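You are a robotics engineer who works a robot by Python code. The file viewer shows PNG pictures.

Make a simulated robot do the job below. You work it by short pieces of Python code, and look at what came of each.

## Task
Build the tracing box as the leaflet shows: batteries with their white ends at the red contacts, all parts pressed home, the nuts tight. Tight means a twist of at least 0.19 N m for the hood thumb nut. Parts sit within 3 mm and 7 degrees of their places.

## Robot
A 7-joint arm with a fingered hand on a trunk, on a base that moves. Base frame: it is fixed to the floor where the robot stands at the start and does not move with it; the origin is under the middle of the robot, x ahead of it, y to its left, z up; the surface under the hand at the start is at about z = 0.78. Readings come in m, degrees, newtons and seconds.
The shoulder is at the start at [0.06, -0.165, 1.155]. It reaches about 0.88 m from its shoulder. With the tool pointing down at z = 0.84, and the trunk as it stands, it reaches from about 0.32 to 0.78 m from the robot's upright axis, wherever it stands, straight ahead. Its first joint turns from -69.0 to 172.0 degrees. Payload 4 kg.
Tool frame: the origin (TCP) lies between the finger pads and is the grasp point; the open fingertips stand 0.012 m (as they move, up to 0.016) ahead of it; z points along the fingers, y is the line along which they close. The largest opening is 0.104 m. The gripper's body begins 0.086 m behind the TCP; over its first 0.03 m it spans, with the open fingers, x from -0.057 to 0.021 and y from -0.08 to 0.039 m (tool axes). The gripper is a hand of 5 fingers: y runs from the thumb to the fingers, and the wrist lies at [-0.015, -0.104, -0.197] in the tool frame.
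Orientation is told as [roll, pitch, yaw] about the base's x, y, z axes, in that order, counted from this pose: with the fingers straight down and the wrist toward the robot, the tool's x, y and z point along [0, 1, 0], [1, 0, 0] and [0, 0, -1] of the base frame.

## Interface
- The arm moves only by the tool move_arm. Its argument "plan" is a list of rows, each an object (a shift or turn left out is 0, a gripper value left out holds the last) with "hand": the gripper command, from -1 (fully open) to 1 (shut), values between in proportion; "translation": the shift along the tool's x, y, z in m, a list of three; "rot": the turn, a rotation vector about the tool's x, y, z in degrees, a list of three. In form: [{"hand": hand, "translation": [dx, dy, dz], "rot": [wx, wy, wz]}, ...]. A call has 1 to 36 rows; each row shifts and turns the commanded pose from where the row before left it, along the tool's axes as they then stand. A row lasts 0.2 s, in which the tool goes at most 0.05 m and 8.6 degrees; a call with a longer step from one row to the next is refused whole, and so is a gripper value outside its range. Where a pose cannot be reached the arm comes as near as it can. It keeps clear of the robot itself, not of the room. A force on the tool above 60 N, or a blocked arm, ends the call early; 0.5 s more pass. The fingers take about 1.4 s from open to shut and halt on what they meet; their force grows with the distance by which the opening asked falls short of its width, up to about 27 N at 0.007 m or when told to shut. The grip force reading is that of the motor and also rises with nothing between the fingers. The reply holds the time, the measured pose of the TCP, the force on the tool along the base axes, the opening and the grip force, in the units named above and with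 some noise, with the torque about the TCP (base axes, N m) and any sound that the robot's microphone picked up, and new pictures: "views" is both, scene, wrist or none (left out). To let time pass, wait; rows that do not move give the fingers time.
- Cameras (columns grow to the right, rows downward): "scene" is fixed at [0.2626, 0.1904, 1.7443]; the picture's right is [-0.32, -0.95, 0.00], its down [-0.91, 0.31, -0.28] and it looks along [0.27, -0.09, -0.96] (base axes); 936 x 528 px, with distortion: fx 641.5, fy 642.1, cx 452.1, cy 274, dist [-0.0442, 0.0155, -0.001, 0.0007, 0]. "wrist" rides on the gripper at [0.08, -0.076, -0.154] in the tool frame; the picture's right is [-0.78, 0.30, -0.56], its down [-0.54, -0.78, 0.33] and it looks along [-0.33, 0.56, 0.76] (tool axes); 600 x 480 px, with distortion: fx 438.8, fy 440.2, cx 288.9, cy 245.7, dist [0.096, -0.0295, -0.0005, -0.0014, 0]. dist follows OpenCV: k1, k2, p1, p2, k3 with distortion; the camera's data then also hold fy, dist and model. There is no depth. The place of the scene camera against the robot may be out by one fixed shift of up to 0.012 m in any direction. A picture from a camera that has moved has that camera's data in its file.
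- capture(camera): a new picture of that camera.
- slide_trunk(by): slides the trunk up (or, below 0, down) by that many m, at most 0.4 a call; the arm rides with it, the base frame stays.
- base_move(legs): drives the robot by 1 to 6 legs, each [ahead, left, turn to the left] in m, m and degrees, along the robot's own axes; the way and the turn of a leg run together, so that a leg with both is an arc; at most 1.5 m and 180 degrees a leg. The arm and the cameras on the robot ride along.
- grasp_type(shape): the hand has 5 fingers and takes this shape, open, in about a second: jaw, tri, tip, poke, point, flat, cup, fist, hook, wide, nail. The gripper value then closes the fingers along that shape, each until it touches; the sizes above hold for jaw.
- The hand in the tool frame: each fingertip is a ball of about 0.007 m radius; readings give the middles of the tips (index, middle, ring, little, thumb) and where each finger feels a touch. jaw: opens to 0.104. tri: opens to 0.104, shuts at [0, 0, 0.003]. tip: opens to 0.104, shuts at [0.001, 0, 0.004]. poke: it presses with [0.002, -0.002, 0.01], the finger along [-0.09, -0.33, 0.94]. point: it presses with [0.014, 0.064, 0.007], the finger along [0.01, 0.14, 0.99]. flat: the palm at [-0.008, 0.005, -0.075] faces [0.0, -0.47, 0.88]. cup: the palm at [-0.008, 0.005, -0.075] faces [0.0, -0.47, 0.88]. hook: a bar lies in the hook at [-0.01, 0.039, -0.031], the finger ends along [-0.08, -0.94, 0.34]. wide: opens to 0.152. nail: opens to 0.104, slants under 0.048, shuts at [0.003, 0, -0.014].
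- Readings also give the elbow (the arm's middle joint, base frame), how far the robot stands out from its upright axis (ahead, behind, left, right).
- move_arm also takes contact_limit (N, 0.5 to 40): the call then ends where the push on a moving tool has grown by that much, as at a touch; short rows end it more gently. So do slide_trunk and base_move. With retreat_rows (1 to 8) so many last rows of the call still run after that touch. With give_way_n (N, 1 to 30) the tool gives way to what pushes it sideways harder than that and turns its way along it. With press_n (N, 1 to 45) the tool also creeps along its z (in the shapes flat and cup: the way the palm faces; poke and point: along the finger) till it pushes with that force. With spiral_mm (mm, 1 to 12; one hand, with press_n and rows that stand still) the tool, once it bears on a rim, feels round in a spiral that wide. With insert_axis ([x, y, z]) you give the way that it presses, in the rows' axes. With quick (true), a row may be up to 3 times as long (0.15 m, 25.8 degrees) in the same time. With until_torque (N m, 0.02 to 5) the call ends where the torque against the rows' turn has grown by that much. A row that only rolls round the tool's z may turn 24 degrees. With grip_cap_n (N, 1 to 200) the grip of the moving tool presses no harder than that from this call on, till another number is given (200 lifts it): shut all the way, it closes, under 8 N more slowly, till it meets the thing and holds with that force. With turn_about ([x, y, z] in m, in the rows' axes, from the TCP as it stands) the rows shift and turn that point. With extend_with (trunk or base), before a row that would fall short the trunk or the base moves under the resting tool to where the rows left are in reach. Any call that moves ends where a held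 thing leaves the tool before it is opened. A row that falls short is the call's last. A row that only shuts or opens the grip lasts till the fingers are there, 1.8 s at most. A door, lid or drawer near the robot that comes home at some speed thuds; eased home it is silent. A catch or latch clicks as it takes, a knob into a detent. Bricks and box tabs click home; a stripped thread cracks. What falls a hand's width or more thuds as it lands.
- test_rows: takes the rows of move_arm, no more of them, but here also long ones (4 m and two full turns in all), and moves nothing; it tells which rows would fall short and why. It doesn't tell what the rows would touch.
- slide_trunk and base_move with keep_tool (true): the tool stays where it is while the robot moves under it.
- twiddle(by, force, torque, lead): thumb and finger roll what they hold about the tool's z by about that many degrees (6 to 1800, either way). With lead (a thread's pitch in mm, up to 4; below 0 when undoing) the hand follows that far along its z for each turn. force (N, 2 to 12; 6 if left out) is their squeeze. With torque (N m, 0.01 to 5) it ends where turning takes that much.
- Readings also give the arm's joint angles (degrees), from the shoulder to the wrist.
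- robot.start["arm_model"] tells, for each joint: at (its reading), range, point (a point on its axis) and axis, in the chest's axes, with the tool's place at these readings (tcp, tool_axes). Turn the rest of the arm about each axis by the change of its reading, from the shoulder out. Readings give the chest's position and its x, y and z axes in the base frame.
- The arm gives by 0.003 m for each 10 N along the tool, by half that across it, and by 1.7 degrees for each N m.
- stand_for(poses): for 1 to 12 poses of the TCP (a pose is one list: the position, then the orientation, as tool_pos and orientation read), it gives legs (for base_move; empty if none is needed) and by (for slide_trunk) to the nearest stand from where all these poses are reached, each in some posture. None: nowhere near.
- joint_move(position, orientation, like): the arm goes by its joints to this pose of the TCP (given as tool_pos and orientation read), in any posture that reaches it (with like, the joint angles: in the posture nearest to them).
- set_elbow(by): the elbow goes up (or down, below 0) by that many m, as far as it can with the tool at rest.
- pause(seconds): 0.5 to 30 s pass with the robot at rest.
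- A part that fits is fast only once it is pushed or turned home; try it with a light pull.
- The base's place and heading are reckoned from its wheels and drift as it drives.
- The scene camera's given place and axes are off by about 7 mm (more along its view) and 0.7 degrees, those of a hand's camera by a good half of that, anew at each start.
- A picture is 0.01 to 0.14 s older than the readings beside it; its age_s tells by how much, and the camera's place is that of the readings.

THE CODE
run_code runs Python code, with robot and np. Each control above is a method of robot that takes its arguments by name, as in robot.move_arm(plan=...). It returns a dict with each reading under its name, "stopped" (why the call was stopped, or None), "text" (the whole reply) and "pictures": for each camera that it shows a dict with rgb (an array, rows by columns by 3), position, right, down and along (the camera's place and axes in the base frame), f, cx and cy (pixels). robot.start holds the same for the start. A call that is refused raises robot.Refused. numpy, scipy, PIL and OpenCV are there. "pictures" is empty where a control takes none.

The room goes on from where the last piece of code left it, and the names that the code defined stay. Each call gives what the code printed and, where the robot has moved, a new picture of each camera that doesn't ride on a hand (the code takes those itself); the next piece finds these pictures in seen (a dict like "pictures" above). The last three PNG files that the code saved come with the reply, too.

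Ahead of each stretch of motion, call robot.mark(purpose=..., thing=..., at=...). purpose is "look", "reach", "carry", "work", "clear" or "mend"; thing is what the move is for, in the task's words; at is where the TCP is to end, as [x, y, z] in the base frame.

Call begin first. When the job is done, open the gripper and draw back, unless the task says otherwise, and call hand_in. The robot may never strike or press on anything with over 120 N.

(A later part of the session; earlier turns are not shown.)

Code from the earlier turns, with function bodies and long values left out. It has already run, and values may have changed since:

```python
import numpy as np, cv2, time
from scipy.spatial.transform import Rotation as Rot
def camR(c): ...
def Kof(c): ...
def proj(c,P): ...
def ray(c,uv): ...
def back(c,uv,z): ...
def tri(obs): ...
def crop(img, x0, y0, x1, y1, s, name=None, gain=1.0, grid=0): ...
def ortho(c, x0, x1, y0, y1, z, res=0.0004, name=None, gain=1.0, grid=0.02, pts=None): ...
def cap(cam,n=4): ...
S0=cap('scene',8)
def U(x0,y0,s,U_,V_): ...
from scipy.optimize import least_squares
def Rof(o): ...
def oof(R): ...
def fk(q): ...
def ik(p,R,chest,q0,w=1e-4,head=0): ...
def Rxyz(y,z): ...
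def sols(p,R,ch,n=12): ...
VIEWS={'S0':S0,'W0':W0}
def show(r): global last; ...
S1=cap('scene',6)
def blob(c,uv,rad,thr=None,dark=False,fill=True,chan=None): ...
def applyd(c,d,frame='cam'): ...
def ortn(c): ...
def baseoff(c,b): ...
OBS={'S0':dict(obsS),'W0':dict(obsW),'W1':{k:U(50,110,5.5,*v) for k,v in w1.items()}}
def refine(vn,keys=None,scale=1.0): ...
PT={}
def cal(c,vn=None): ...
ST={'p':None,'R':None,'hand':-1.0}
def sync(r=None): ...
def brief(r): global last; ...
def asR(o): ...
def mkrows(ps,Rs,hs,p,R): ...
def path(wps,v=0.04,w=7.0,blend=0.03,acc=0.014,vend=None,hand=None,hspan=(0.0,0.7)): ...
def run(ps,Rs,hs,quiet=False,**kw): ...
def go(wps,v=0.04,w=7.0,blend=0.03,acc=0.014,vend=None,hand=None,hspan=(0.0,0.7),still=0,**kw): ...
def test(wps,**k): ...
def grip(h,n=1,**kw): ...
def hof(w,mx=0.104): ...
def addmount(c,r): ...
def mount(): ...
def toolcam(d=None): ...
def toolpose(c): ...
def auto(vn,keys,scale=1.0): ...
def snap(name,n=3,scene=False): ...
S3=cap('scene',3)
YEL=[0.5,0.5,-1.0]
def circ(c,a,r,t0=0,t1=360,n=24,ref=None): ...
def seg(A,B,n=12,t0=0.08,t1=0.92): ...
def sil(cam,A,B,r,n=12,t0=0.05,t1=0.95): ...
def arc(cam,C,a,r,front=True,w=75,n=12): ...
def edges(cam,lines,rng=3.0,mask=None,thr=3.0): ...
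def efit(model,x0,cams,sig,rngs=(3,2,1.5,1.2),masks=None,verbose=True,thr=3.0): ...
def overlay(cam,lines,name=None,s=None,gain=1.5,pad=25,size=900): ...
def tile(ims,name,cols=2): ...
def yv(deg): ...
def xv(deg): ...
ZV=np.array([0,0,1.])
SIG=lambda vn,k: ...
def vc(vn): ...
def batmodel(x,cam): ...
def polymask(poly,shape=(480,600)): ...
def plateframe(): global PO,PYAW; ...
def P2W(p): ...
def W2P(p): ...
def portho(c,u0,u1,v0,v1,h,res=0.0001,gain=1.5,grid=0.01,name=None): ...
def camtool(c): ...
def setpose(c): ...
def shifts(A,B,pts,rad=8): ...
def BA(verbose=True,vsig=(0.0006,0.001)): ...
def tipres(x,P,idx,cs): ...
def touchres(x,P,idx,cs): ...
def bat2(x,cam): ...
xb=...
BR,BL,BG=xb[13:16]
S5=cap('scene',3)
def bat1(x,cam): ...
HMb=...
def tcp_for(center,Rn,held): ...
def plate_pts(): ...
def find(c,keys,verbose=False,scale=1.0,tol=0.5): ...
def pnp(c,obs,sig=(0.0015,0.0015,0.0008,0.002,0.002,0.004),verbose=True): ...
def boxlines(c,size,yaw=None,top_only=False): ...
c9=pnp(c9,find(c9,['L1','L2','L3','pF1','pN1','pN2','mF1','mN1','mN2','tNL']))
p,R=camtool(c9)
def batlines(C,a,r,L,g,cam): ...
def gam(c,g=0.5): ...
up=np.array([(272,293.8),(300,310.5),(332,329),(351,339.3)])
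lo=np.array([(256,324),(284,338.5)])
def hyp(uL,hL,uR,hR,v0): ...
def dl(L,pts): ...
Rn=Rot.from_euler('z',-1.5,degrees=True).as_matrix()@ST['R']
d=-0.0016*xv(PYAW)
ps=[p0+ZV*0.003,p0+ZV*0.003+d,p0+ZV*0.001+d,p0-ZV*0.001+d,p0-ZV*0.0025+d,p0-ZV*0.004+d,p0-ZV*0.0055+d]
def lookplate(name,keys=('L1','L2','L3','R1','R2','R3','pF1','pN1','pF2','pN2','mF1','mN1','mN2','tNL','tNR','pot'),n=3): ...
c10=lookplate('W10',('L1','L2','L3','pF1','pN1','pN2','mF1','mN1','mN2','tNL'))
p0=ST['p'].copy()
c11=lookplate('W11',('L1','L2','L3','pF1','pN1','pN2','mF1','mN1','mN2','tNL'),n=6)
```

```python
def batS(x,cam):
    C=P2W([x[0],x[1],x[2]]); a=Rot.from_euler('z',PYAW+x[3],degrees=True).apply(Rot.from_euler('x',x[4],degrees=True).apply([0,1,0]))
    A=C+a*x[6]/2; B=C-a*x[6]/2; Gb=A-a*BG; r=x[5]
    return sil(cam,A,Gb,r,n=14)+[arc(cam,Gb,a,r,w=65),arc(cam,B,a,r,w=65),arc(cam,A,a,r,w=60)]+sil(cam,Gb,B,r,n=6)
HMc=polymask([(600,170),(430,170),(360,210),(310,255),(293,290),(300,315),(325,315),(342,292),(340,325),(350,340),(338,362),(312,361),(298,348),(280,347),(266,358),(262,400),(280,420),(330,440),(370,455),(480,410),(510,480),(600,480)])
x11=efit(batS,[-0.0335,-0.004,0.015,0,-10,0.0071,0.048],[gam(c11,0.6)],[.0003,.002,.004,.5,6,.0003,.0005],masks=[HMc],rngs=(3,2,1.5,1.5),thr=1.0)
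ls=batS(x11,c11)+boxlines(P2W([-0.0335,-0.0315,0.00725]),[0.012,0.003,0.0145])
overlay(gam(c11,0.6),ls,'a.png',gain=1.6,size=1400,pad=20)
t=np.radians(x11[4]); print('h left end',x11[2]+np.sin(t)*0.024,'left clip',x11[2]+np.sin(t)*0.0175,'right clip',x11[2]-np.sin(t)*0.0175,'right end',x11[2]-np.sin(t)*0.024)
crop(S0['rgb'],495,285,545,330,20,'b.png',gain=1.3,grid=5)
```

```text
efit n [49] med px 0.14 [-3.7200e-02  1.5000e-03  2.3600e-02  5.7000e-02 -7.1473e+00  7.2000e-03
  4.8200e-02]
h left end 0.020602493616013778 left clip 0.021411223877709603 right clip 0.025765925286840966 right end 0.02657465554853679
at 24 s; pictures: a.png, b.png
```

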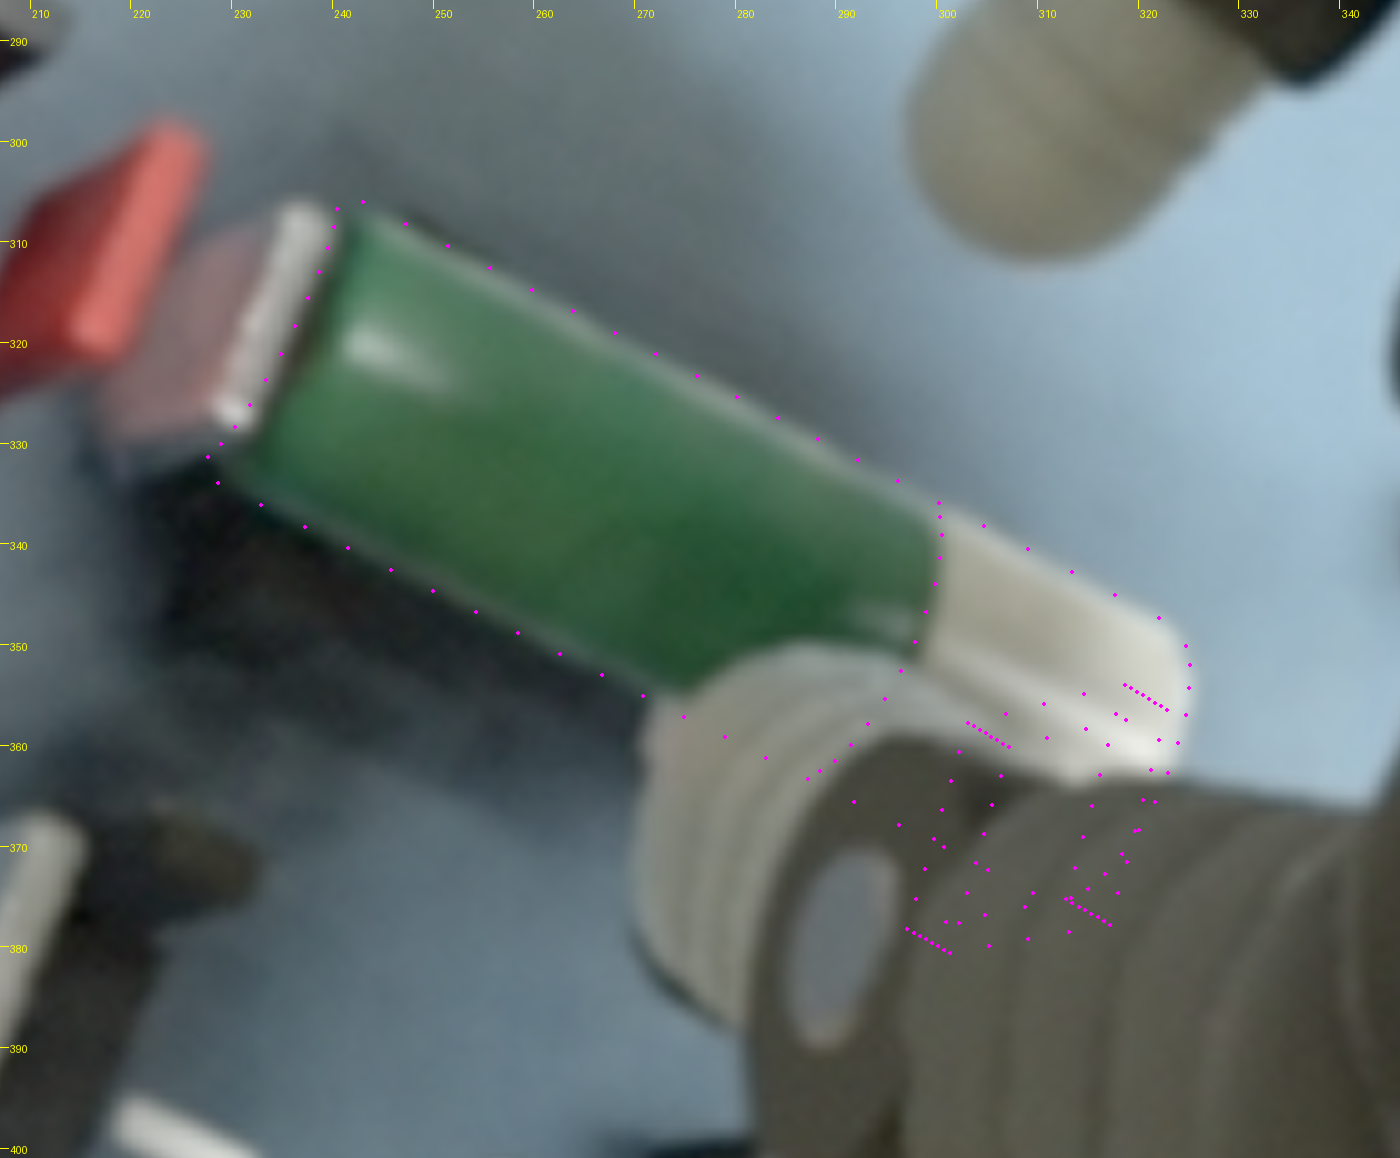

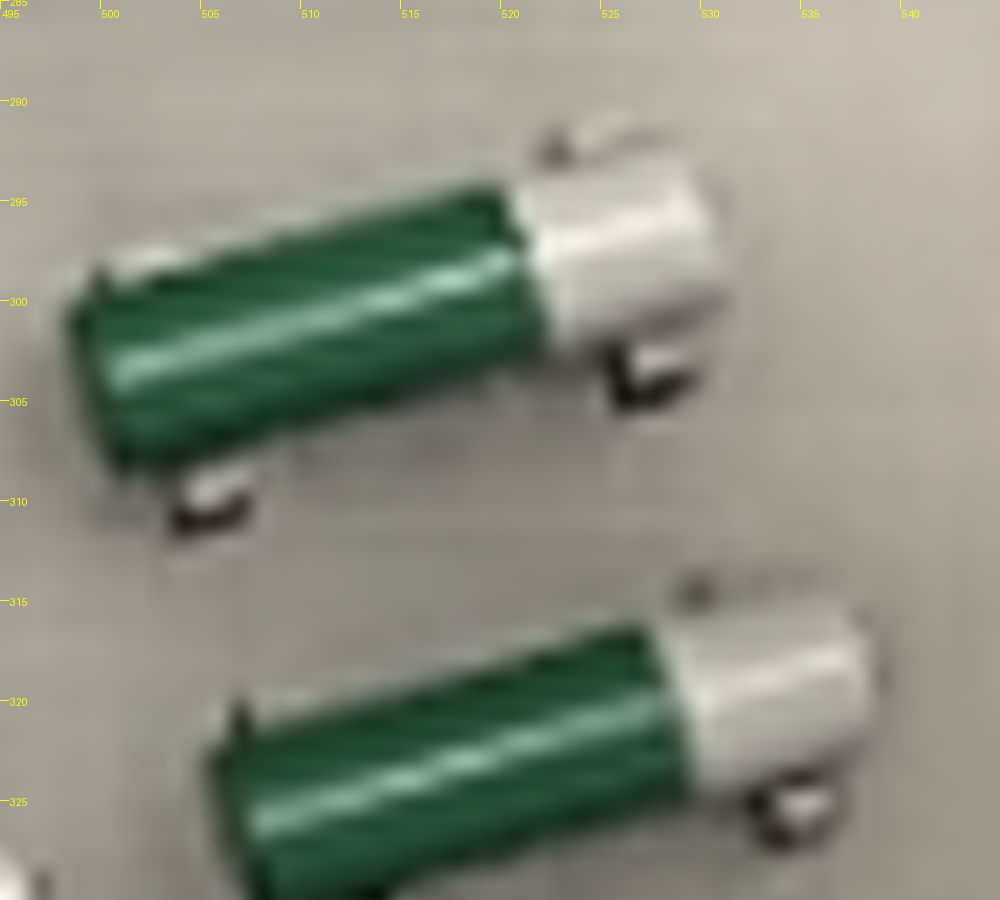

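```python
lib7=r'''
def efit(model,x0,cams,sig,rngs=(3,2,1.5,1.2),masks=None,verbose=True,thr=3.0,start=None):
    x0=np.array(x0,float);x=x0.copy() if start is None else np.array(start,float);sig=np.array(sig,float)
    for rg in rngs:
        E=[edges(c,model(x,c),rg*(0.6 if c['f']>600 else 1),None if masks is None else masks[i],thr) for i,c in enumerate(cams)]
        def raw(z):
            r=[]
            for c,e in zip(cams,E):
                L=[proj(c,l) for l in model(x0+z*sig,c)]
                r+=[(L[li][j]-q)@n*w for li,j,q,n,w in e]
            return np.array(r)
        def f(z):
            r=raw(z)/0.7; return np.r_[np.sign(r)*np.sqrt(np.log1p(r*r)),z]
        s=least_squares(f,(x-x0)/sig); x=x0+s.x*sig
    if verbose: print('efit n',[len(e) for e in E],'med px %.2f'%(np.median(np.abs(raw(s.x)))),x.round(4))
    return x
'''
open('lib7.py','w').write(lib7); exec(lib7)
x11=efit(batS,[-0.0335,-0.004,0.015,0,-10,0.0072,0.0485],[gam(c11,0.6)],[.0001,.003,.005,.2,8,.0005,.001],masks=[HMc],rngs=(3,2,1.5,1.5),thr=1.0)
t=np.radians(x11[4]); print('h left end',x11[2]+np.sin(t)*0.024,'left clip',x11[2]+np.sin(t)*0.0175,'right clip',x11[2]-np.sin(t)*0.0175,'right end',x11[2]-np.sin(t)*0.024)
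# red contact of the near right holder, for its true place
c=gam(c10,0.6)
tile([portho(c,-0.085,-0.05,-0.045,-0.005,h,0.00006,gain=1.5,grid=0.005) for h in(0.0145,0.010)]+[portho(gam(vc('W2'),0.6),-0.08,-0.02,-0.045,-0.005,h,0.00008,gain=1.3,grid=0.005) for h in (0.0145,0.010)],'a.png')
```

```text
efit n [48] med px 0.24 [-3.3500e-02 -2.6000e-03  1.5400e-02 -3.2100e-02 -7.7329e+00  7.6000e-03
  5.0100e-02]
h left end 0.01212872526523543 left clip 0.013003334701435281 right clip 0.017712770127126787 right end 0.01858737956332664
at 24 s; pictures: a.png
```

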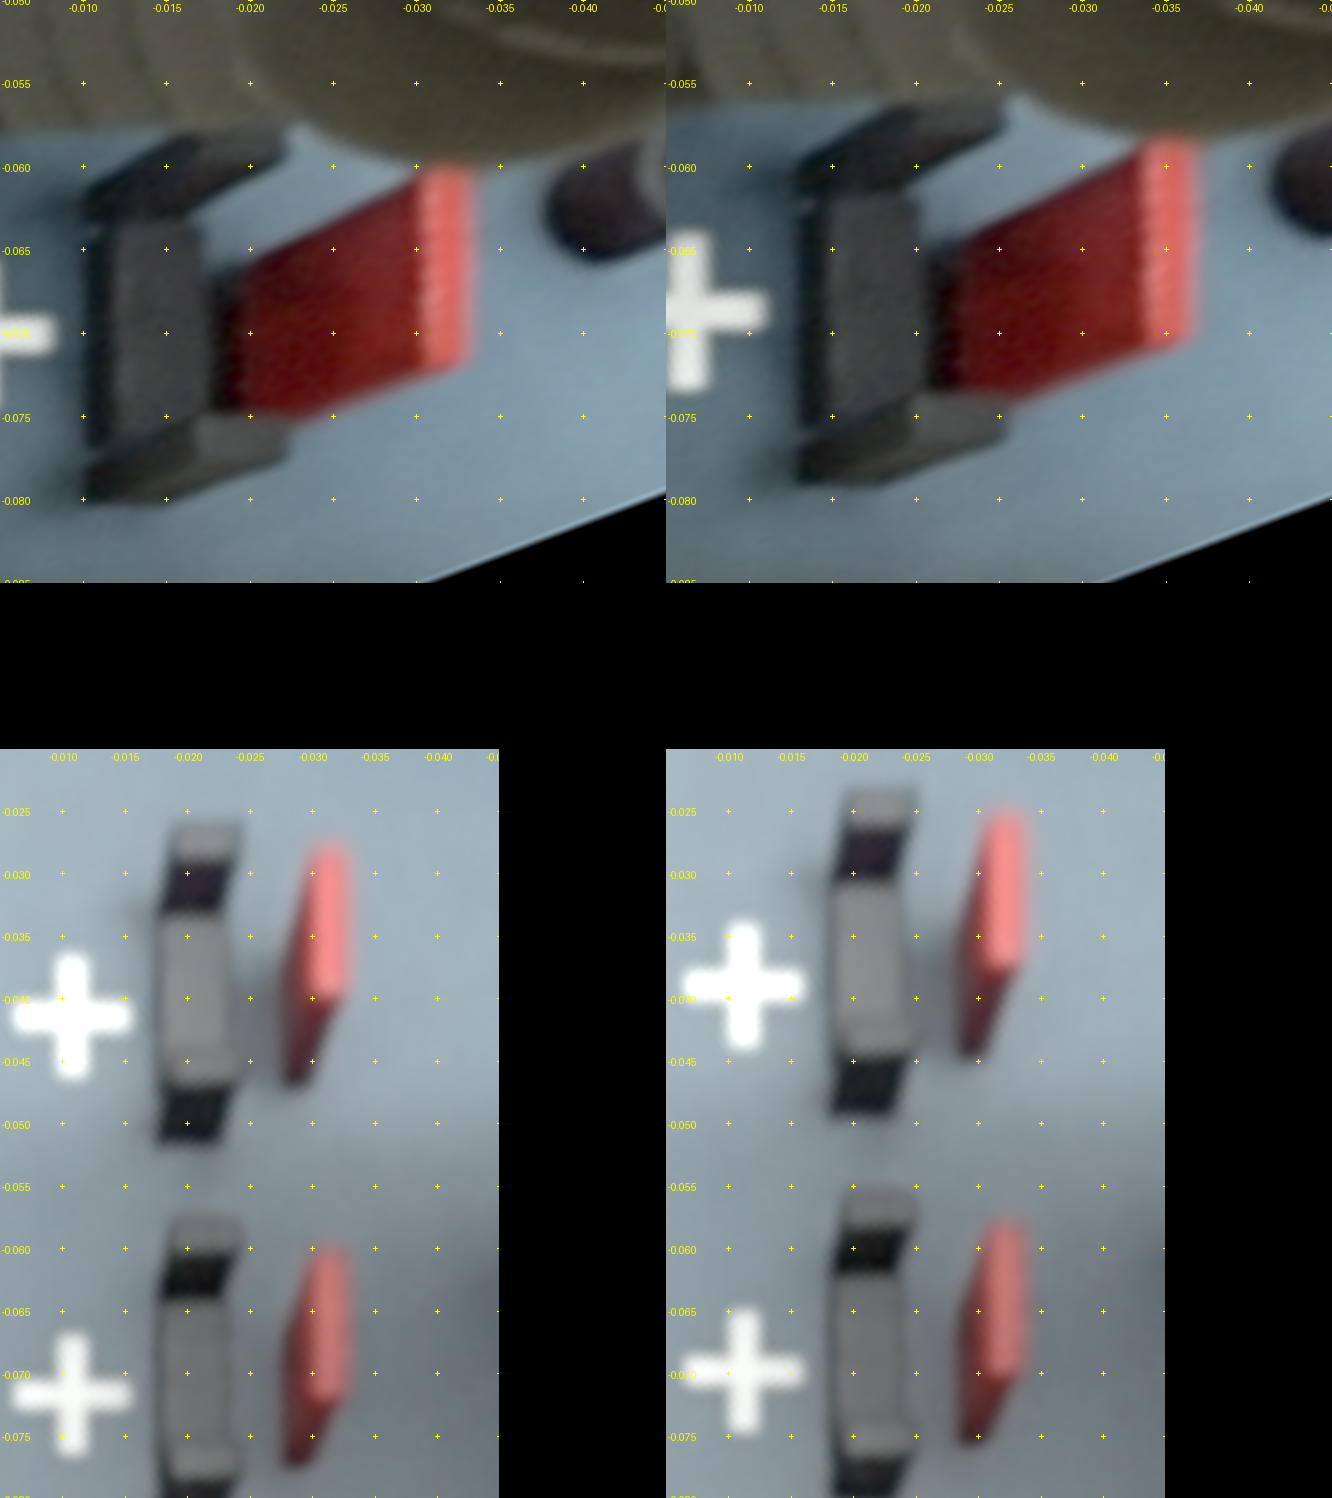

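```python
robot.mark(purpose='work',thing='press the battery home',at=list(P2W([-0.0335,-0.008,0.026])))
setpose(c11)
t=P2W([-0.0335,-0.009,0.036])
r=run([(ST['p']+t)/2,t,t],[Rof([0,0,PYAW])]*3,[0.8,1.0,1.0],grip_cap_n=12)
c12=lookplate('W12',('L1','L2','L3','pF1','pN1','pN2','mF1','mN1','mN2','tNL'),n=2)
crop(gam(c12,0.6)['rgb'],200,260,380,400,7,'a.png',gain=1.6,grid=10)
```

```text
tool in map [0.4971 0.3092 0.8331] [-0.08  0.   -6.55]  reading-map mm [-1.5  0.3 -0.4]
time_s: 25.5 | tool_pos: [0.4953, 0.2995, 0.8233] | orientation: [0.0, 0.2, -6.0] | wrist_force: [-0.9, -0.1, 0.3] | torque: [0.0, -0.02, -0.03] | opening: 0.0 | gripper_force: 0.1 | fingertips: [[0.0006, 0.0065, 0.0049], [-0.0088, -0.0036, -0.0474], [-0.025, -0.007, -0.0554], [-0.0361, -0.0078, -0.0617], [-0.0004, -0.0083, 0.0035]] | joint angles: [86.3, 3.1, -109.6, 105.9, 46.4, -87.9, 117.3] | elbow: [0.448, -0.0038, 1.1251] | joints allow a turn about the tool's z of: [80.0, -80.0]
   err mm [-2.2 -1.  -1.8] deg [0.02 0.2  0.33] stopped: None
mount [ 0.0815 -0.0742 -0.1549] [ 0.09 -0.01  0.02]
pnp shift mm [-0.1 -0.8 -0.1] deg [ 0.   -0.   -0.02] {'L1': 0.0, 'L2': 0.1, 'L3': 0.1, 'pF1': 0.0, 'pN1': 0.1, 'pN2': 0.3, 'mF1': 0.0, 'mN1': 0.1, 'mN2': 0.5}
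tool in plate mm [-33.6  -9.7  34.8] [ 0.05  0.12 -5.98]
at 26 s; pictures: scene, a.png
```

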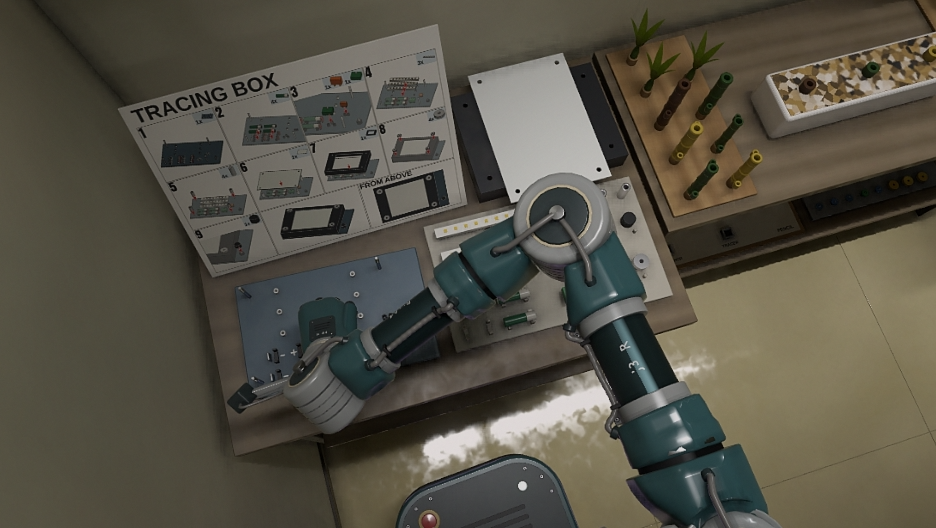

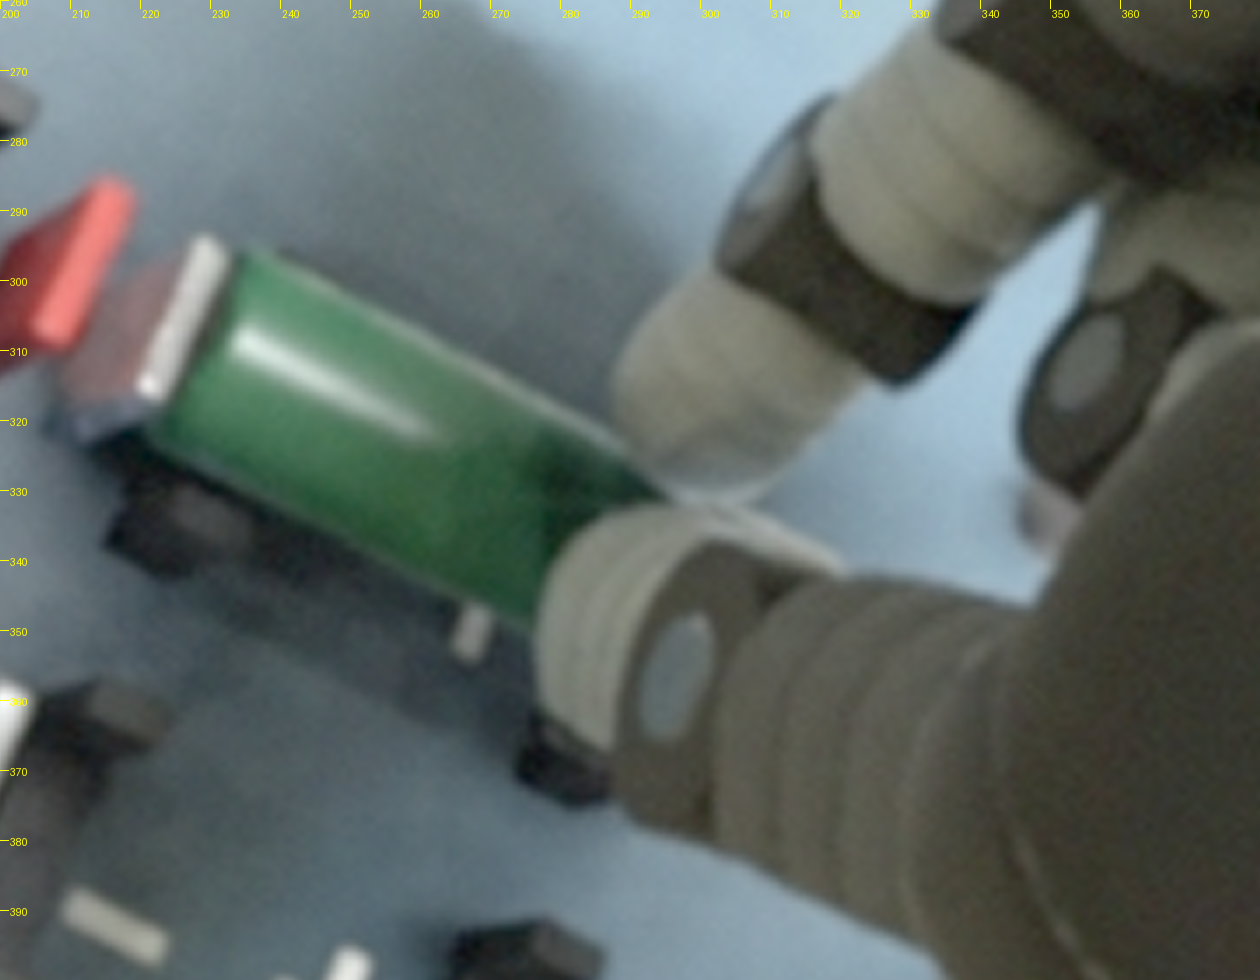

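```python
setpose(c12)
def press(n,rows=6,**kw):
    return run([ST['p']]*rows,[ST['R']]*rows,[None]*rows,press_n=n,**kw)
r=press(10,7)
c13=lookplate('W13',('L1','L2','L3','pF1','pN1','pN2','mF1','mN1','mN2','tNL'),n=3)
overlay(gam(c13,0.6),bat1(np.r_[P2W([-0.0335,-0.0033,0.009]),PYAW,0],c13),'a.png',gain=1.6,size=1200,pad=30)
```

```text
tool in map [0.4973 0.2998 0.8239] [ 0.05  0.12 -5.98]  reading-map mm [-2.  -0.3 -0.6]
time_s: 27.5 | tool_pos: [0.4982, 0.2997, 0.8143] | orientation: [0.1, -0.2, -6.1] | wrist_force: [1.4, -1.3, 8.1] | mean force: [0.66, -0.54, 4.96] | torque: [-0.01, -0.04, -0.04] | opening: 0.0 | gripper_force: 12.2 | fingertips: [[0.0048, 0.0028, 0.0047], [-0.0084, -0.0031, -0.0571], [-0.0247, -0.0052, -0.064], [-0.0369, -0.0058, -0.0701], [-0.0006, -0.0057, 0.0027]] | joint angles: [85.1, 2.9, -110.3, 105.1, 45.0, -87.4, 117.6] | elbow: [0.4468, -0.0002, 1.1173] | joints allow a turn about the tool's z of: [80.0, -90.0] | heard: snap
   err mm [ 0.9 -0.1 -9.6] deg [ 0.01 -0.32 -0.12] stopped: None
mount [ 0.0806 -0.0753 -0.1543] [-0.05  0.03  0.08]
pnp shift mm [-0.4  0.7  0. ] deg [ 0.01 -0.01  0.2 ] {'L1': 0.0, 'L2': 0.1, 'L3': 0.1, 'pF1': 0.1, 'pN1': 0.1, 'pN2': 0.5, 'mF1': 0.0, 'mN1': 0.1, 'mN2': 0.7}
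tool in plate mm [-32.8  -9.   25.3] [ 0.12 -0.21 -6.  ]
at 27 s; pictures: scene, a.png
```

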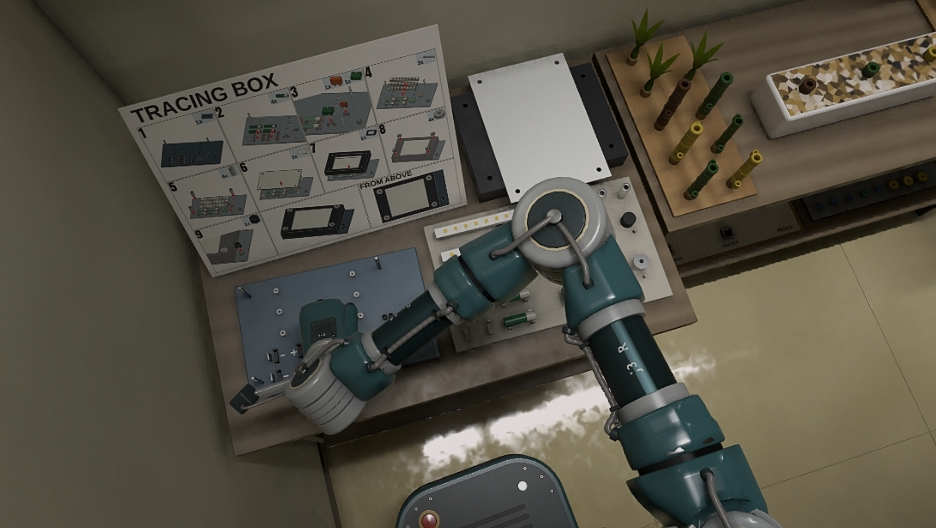

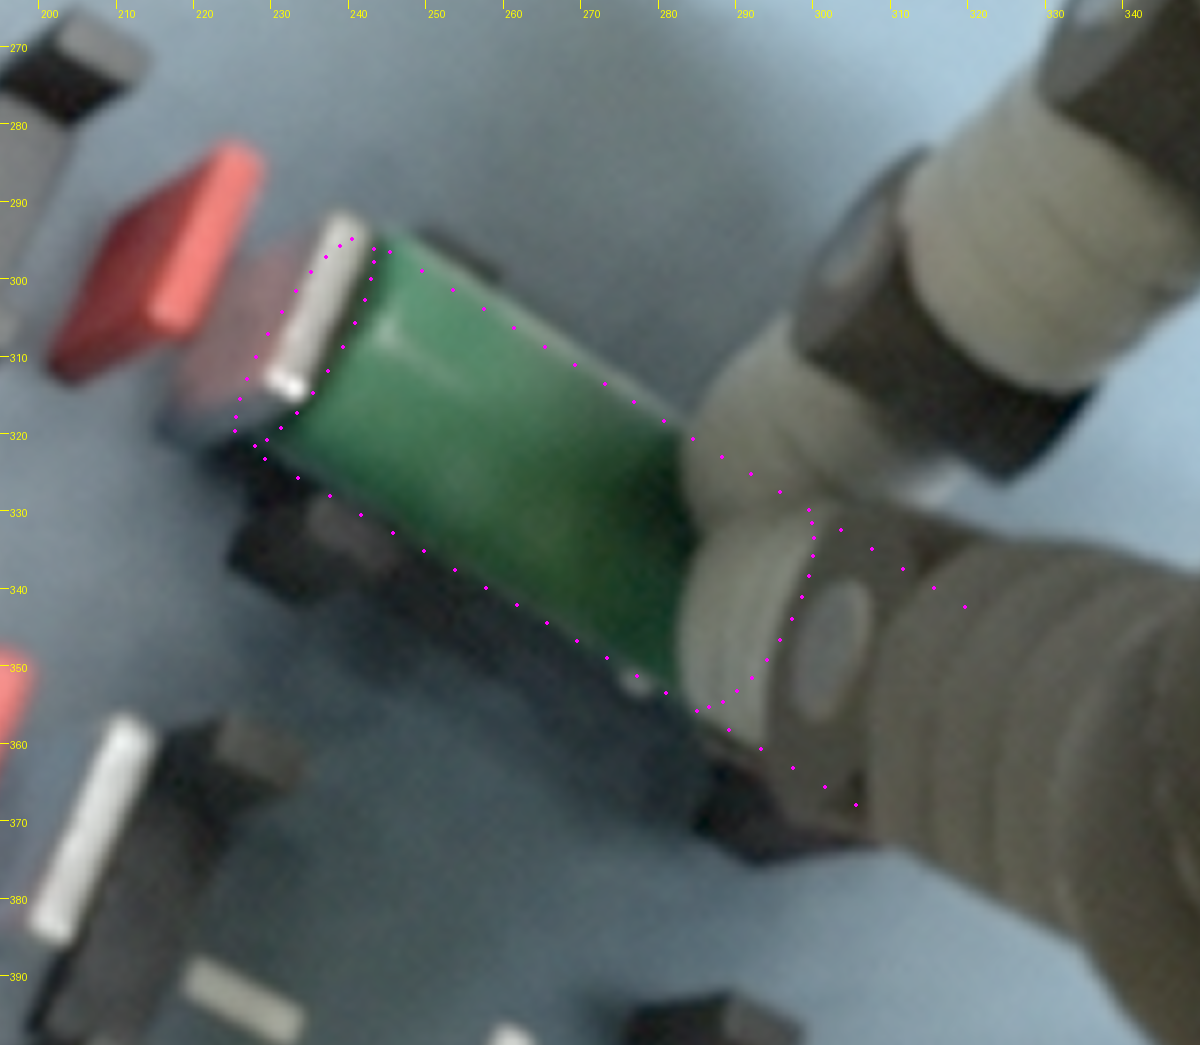

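```python
HMp=polymask([(600,170),(430,170),(360,210),(300,290),(280,315),(279,355),(290,375),(370,455),(510,480),(600,480)])
def seat(c,u,v,mask,h0=0.010):
    x=efit(batS,[u,v,h0,0,0,0.0073,0.049],[gam(c,0.6)],[.0001,.001,.003,.1,4,.0003,.0003],masks=[mask],rngs=(3,2,1.5,1.5),thr=1.0,verbose=False)
    t=np.radians(x[4]); print('v %.1f h %.1f tilt %.1f r %.2f | left clip %.1f right clip %.1f'%(x[1]*1000,x[2]*1000,x[4],x[5]*1000,(x[2]+np.sin(t)*0.0175)*1000,(x[2]-np.sin(t)*0.0175)*1000)); return x
x=seat(c13,-0.0335,-0.0033,HMp)
overlay(gam(c13,0.6),batS(x,c13),'a.png',gain=1.6,size=900,pad=30)
```

```text
v -2.1 h 10.7 tilt -0.5 r 7.48 | left clip 10.6 right clip 10.9
at 27 s; pictures: a.png
```

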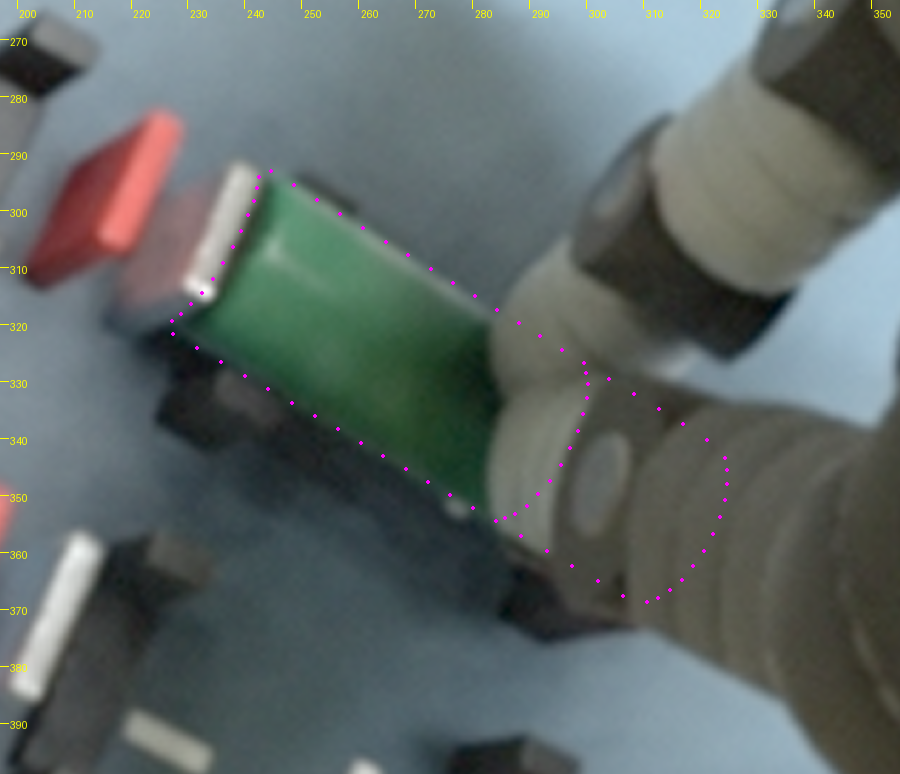

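```python
S13=cap('scene',3); cS=cal(S13)
print('table left edge',back(cS,[(234,455),(203,280)],0.785).round(3), back(vc('W1'),[(0,236),(100,137),(165,72)],0.785).round(3))
print('wall at floor',back(cS,[(317,442),(332,527),(322,442),(338,527)],0.0).round(3))
print('wall corner line', [back(cS,np.array((33.,0.)),z).round(3) for z in(1.0,1.1,1.2,1.3)],[back(cS,np.array((110.,85.)),z).round(3) for z in(0.785,0.9,1.0,1.1)])
print('cam centre',c13['position'],proj(cS,c13['position']))
for z in(0.98,1.0,1.02): print(z,back(cS,[(229,404),(244,384),(259,401),(241,414)],z).round(3))
tile([crop(S13['rgb'],190,360,300,470,7,gain=2,grid=10),crop(S0['rgb'],350,460,450,528,7,gain=2,grid=10),crop(S1['rgb'],150,460,250,528,7,gain=2,grid=10),crop(S3['rgb'],410,350,500,420,7,gain=2,grid=10)],'a.png')
```

```text
table left edge [[0.387 0.483 0.785]
 [0.663 0.465 0.785]] [[0.443 0.48  0.785]
 [0.57  0.473 0.785]
 [0.688 0.464 0.785]]
wall at floor [[0.448 0.506 0.   ]
 [0.231 0.53  0.   ]
 [0.443 0.493 0.   ]
 [0.226 0.515 0.   ]]
wall corner line [array([1.068, 0.544, 1.   ]), array([0.96 , 0.496, 1.1  ]), array([0.853, 0.449, 1.2  ]), array([0.745, 0.401, 1.3  ])] [array([1.067, 0.541, 0.785]), array([0.971, 0.499, 0.9  ]), array([0.888, 0.462, 1.   ]), array([0.804, 0.426, 1.1  ])]
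cam centre [0.42406312 0.40109715 0.97685345] [240.13444891 398.44883874]
0.98 [[0.421 0.414 0.98 ]
 [0.439 0.392 0.98 ]
 [0.413 0.38  0.98 ]
 [0.405 0.404 0.98 ]]
1.0 [[0.417 0.409 1.   ]
 [0.434 0.386 1.   ]
 [0.409 0.375 1.   ]
 [0.402 0.398 1.   ]]
1.02 [[0.413 0.403 1.02 ]
 [0.429 0.381 1.02 ]
 [0.405 0.37  1.02 ]
 [0.398 0.393 1.02 ]]
at 27 s; pictures: a.png
```

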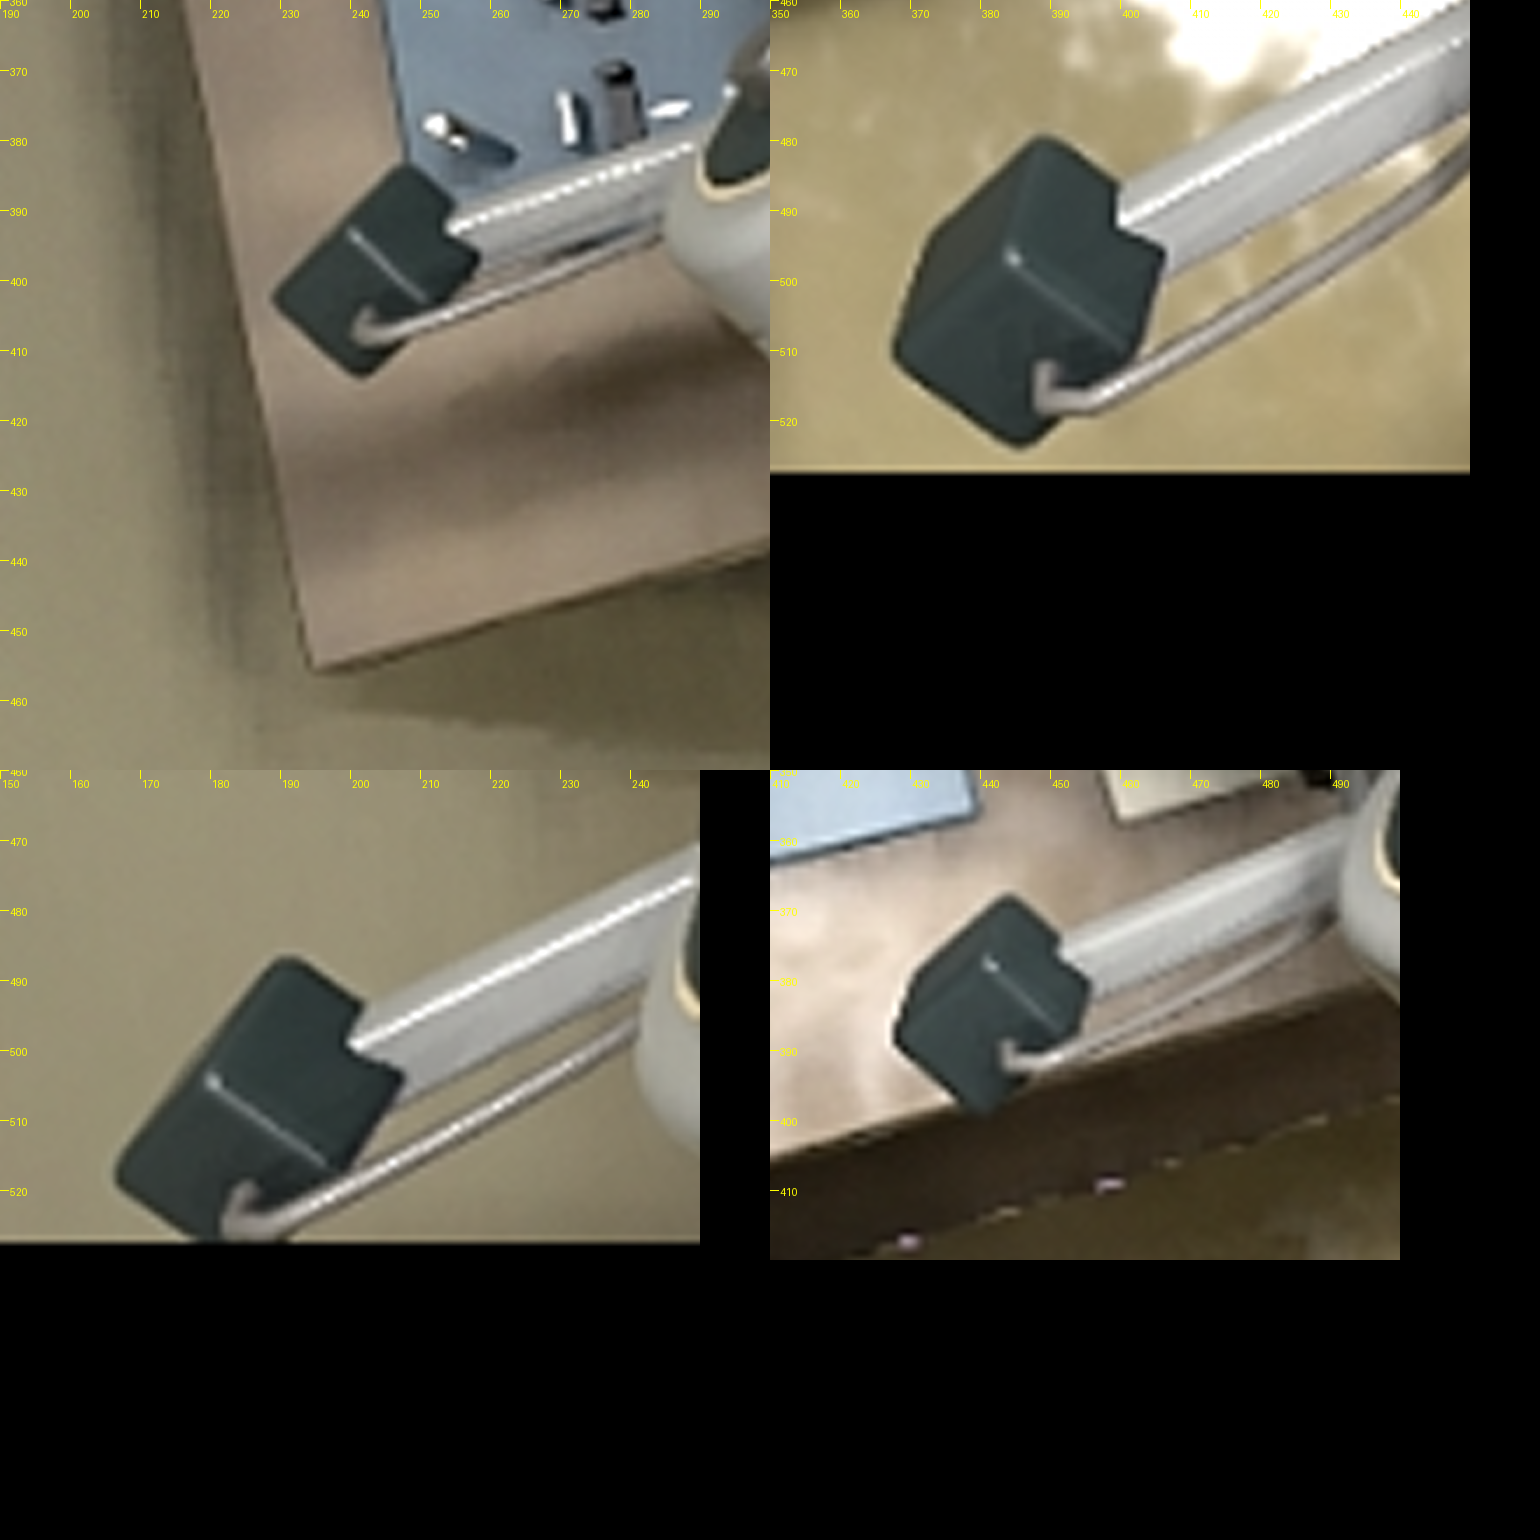

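```python
# where the mat now lies, from the LED dots
def rigid(A,B):
    A=np.array(A)[:,:2];B=np.array(B)[:,:2];a=A-A.mean(0);b=B-B.mean(0)
    th=np.arctan2((a[:,0]*b[:,1]-a[:,1]*b[:,0]).sum(),(a*b).sum()); Rm=np.array([[np.cos(th),-np.sin(th)],[np.sin(th),np.cos(th)]])
    t=B.mean(0)-Rm@A.mean(0); return th,Rm,t
cS0=vc('S0'); ZL=PT['da0'][2]; A=[];B=[]
for s in 'abc':
    for i in range(8):
        k=f'd{s}{i}'; uv=np.array(OBS['S0'][k]); n=blob(S5,blob(S5,uv+[-0.7,-5.4+i*0.27],3.3,chan=YEL),3.3,chan=YEL)
        A.append(back(cS0,uv,ZL));B.append(back(cS0,np.array(n),ZL)); PT['f'+k[1:]]=B[-1]
th,Rm,tm=rigid(A,B); print(np.degrees(th),tm,np.abs(np.array(A)[:,:2]@Rm.T+tm-np.array(B)[:,:2]).max())
def M2(p): p=np.array(p,float); p[:2]=Rm@p[:2]+tm; return p
d=PT['fc0']-PT['fc7']; MYAW=np.degrees(np.arctan2(-d[0],d[1])); print('mat yaw',MYAW)
BAT=[M2([xb[3*i]+0.0004,xb[3*i+1],xb[12]]) for i in range(4)]; print(np.round(BAT,4))
robot.mark(purpose='reach',thing='battery',at=list(BAT[2]+[0,0,0.005]))
setpose(c13); ST['p']=ST['p']-ZV*0.0025
b=BAT[2]
r=go([([ST['p'][0],ST['p'][1],0.868],None),([b[0]+0.01,b[1]+0.03,0.868],MYAW),([b[0],b[1],0.828],MYAW)],blend=0.035,hand=hof(0.0225),hspan=(0.15,0.6),still=1)
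W14=snap('W14',3); c14=cal(W14)
overlay(gam(c14,0.7),bat1(np.r_[b,MYAW,0],c14),'a.png',gain=1.4,size=1200,pad=60)
```

```text
-1.376109470582901 [0.00688063 0.01187715] 0.00021246715230630042
mat yaw -4.721991525915125
[[0.4776 0.0832 0.8005]
 [0.4722 0.0175 0.8005]
 [0.4365 0.0204 0.8005]
 [0.4419 0.0861 0.8005]]
tool in map [0.4982 0.3005 0.8144] [ 0.12 -0.21 -6.  ]  reading-map mm [ 0.  -0.8 -0.1]
time_s: 30.3 | tool_pos: [0.436, 0.0193, 0.8269] | orientation: [-0.2, 0.1, -4.9] | wrist_force: [-0.2, 0.6, 0.2] | torque: [0.01, 0.02, 0.01] | opening: 0.0191 | gripper_force: 0.0 | fingertips: [[0.0001, 0.017, 0.0041], [-0.009, -0.0047, -0.0466], [-0.0253, -0.0066, -0.0565], [-0.0366, -0.0077, -0.0623], [-0.0002, -0.0193, 0.0027]] | joint angles: [96.7, 57.6, -125.8, 143.7, 28.9, -76.7, 105.7] | elbow: [0.3075, -0.2774, 1.1446] | joints allow a turn about the tool's z of: [70.0, -60.0]
   err mm [-0.5 -1.1 -1.1] deg [-0.19  0.12 -0.18] stopped: None
mount [ 0.0797 -0.0771 -0.1536] [-0.09  0.    0.08]
at 30 s; pictures: scene, a.png
```

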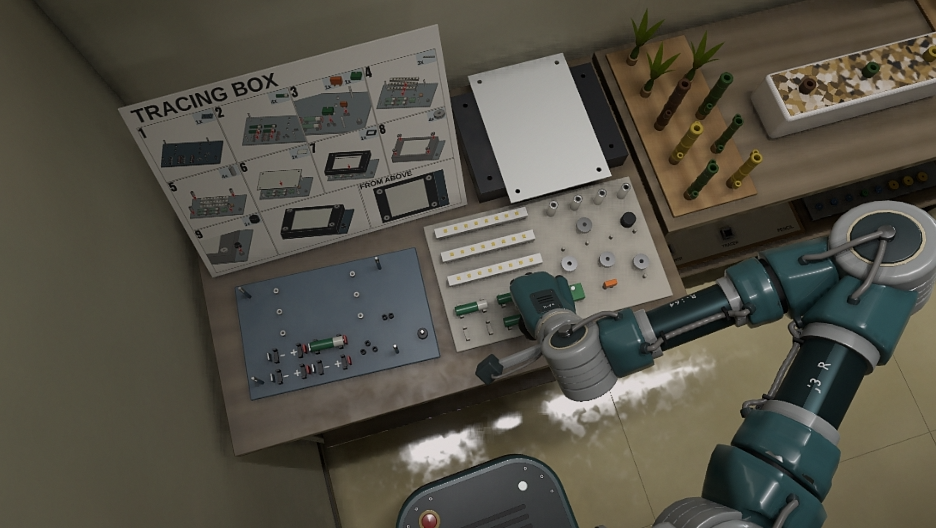

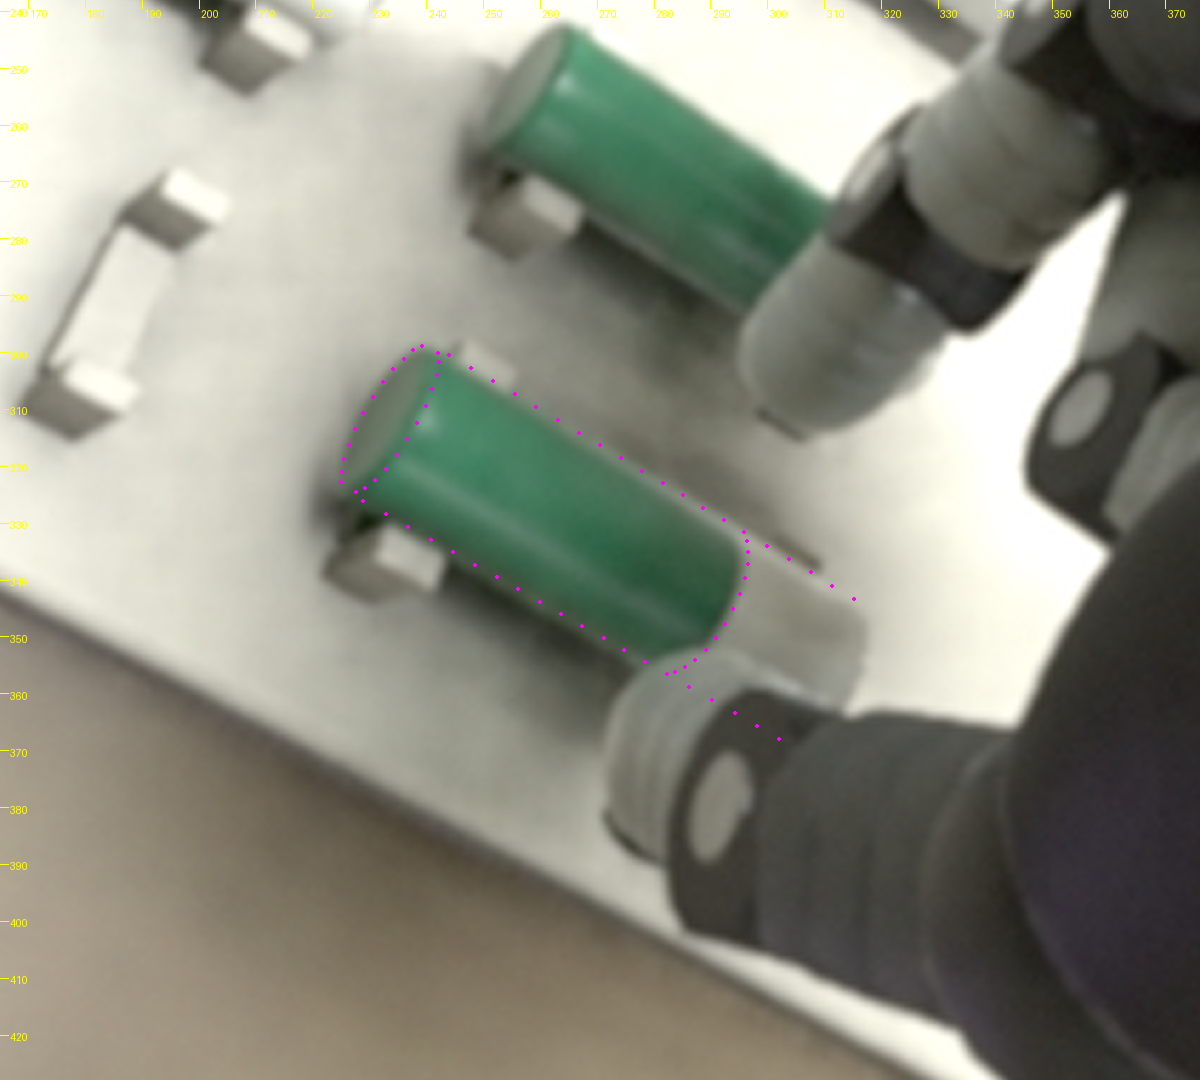

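```python
S14=cap('scene',6); VIEWS['S14']=S14
def batfit_mat(c,b,mask=HMc):
    x=efit(bat1,np.r_[b,MYAW,0],[gam(c,0.8)],[.002,.002,.00005,1.5,.05],masks=[mask],rngs=(3,2,1.5,1.5),thr=1.5); return x
x=batfit_mat(c14,BAT[2])
setpose(c14)
def pickbat(x,dz=0.0052):
    yaw=MYAW; tgt=x[:3]+ZV*dz-yv(yaw)*0.0012
    ps,Rs,hs=path([(tgt,yaw)],v=0.012,acc=0.006)
    ps+=[ps[-1]]*2;Rs+=[Rs[-1]]*2;hs+=[None,1.0]
    return run(ps,Rs,hs,grip_cap_n=5)
r=pickbat(x)
W15=snap('W15',2); c15=cal(W15); p,R=camtool(c15)
x15=efit(bat1,x,[gam(c15,0.8)],[.002,.002,.0003,2,.5],masks=[HMb],rngs=(3,2,1.5,1.5),thr=1.5)
HELD=R.T@(x15[:3]-p); print('held',HELD,x15[3]-oof(R)[2])
overlay(gam(c15,0.7),bat1(x15,c15),'a.png',gain=1.4,size=800,pad=40)
tile([crop(S14['rgb'],290,320,370,380,11,gain=1.5,grid=10),crop(S14['rgb'],550,240,660,315,8,gain=1.3,grid=10)],'b.png')
```

```text
efit n [59] med px 0.24 [ 4.3570e-01  2.1000e-02  8.0050e-01 -6.0935e+00 -1.0000e-03]
tool in map [0.4344 0.0187 0.8262] [-0.18  0.14 -5.01]  reading-map mm [1.6 0.6 0.7]
time_s: 32.8 | tool_pos: [0.4365, 0.021, 0.8069] | orientation: [0.0, 0.3, -4.5] | wrist_force: [1.8, -0.1, 1.5] | mean force: [0.73, -0.05, 0.04] | torque: [0.0, 0.01, -0.02] | opening: 0.0086 | gripper_force: 4.7 | fingertips: [[0.0012, 0.0117, 0.005], [-0.0094, -0.0033, -0.0522], [-0.0254, -0.0066, -0.0594], [-0.0362, -0.0075, -0.0664], [-0.0001, -0.0121, 0.003]] | touch: [[0.0012, 0.0071, 0.0057], -, -, -, [-0.0006, -0.0062, 0.0057]] | joint angles: [88.7, 57.1, -123.4, 140.9, 23.5, -76.3, 105.3] | elbow: [0.3109, -0.2784, 1.1259] | joints allow a turn about the tool's z of: [70.0, -60.0]
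   err mm [0.9 1.2 1.2] deg [0.02 0.3  0.22] stopped: None
mount [ 0.0798 -0.0767 -0.1528] [-0.03  0.17 -0.04]
efit n [48] med px 0.42 [ 0.4341  0.0203  0.8004 -6.722  -0.0515]
held [ 0.00016037 -0.00165663  0.00542901] -2.180574009353549
at 33 s; pictures: scene, a.png, b.png
```

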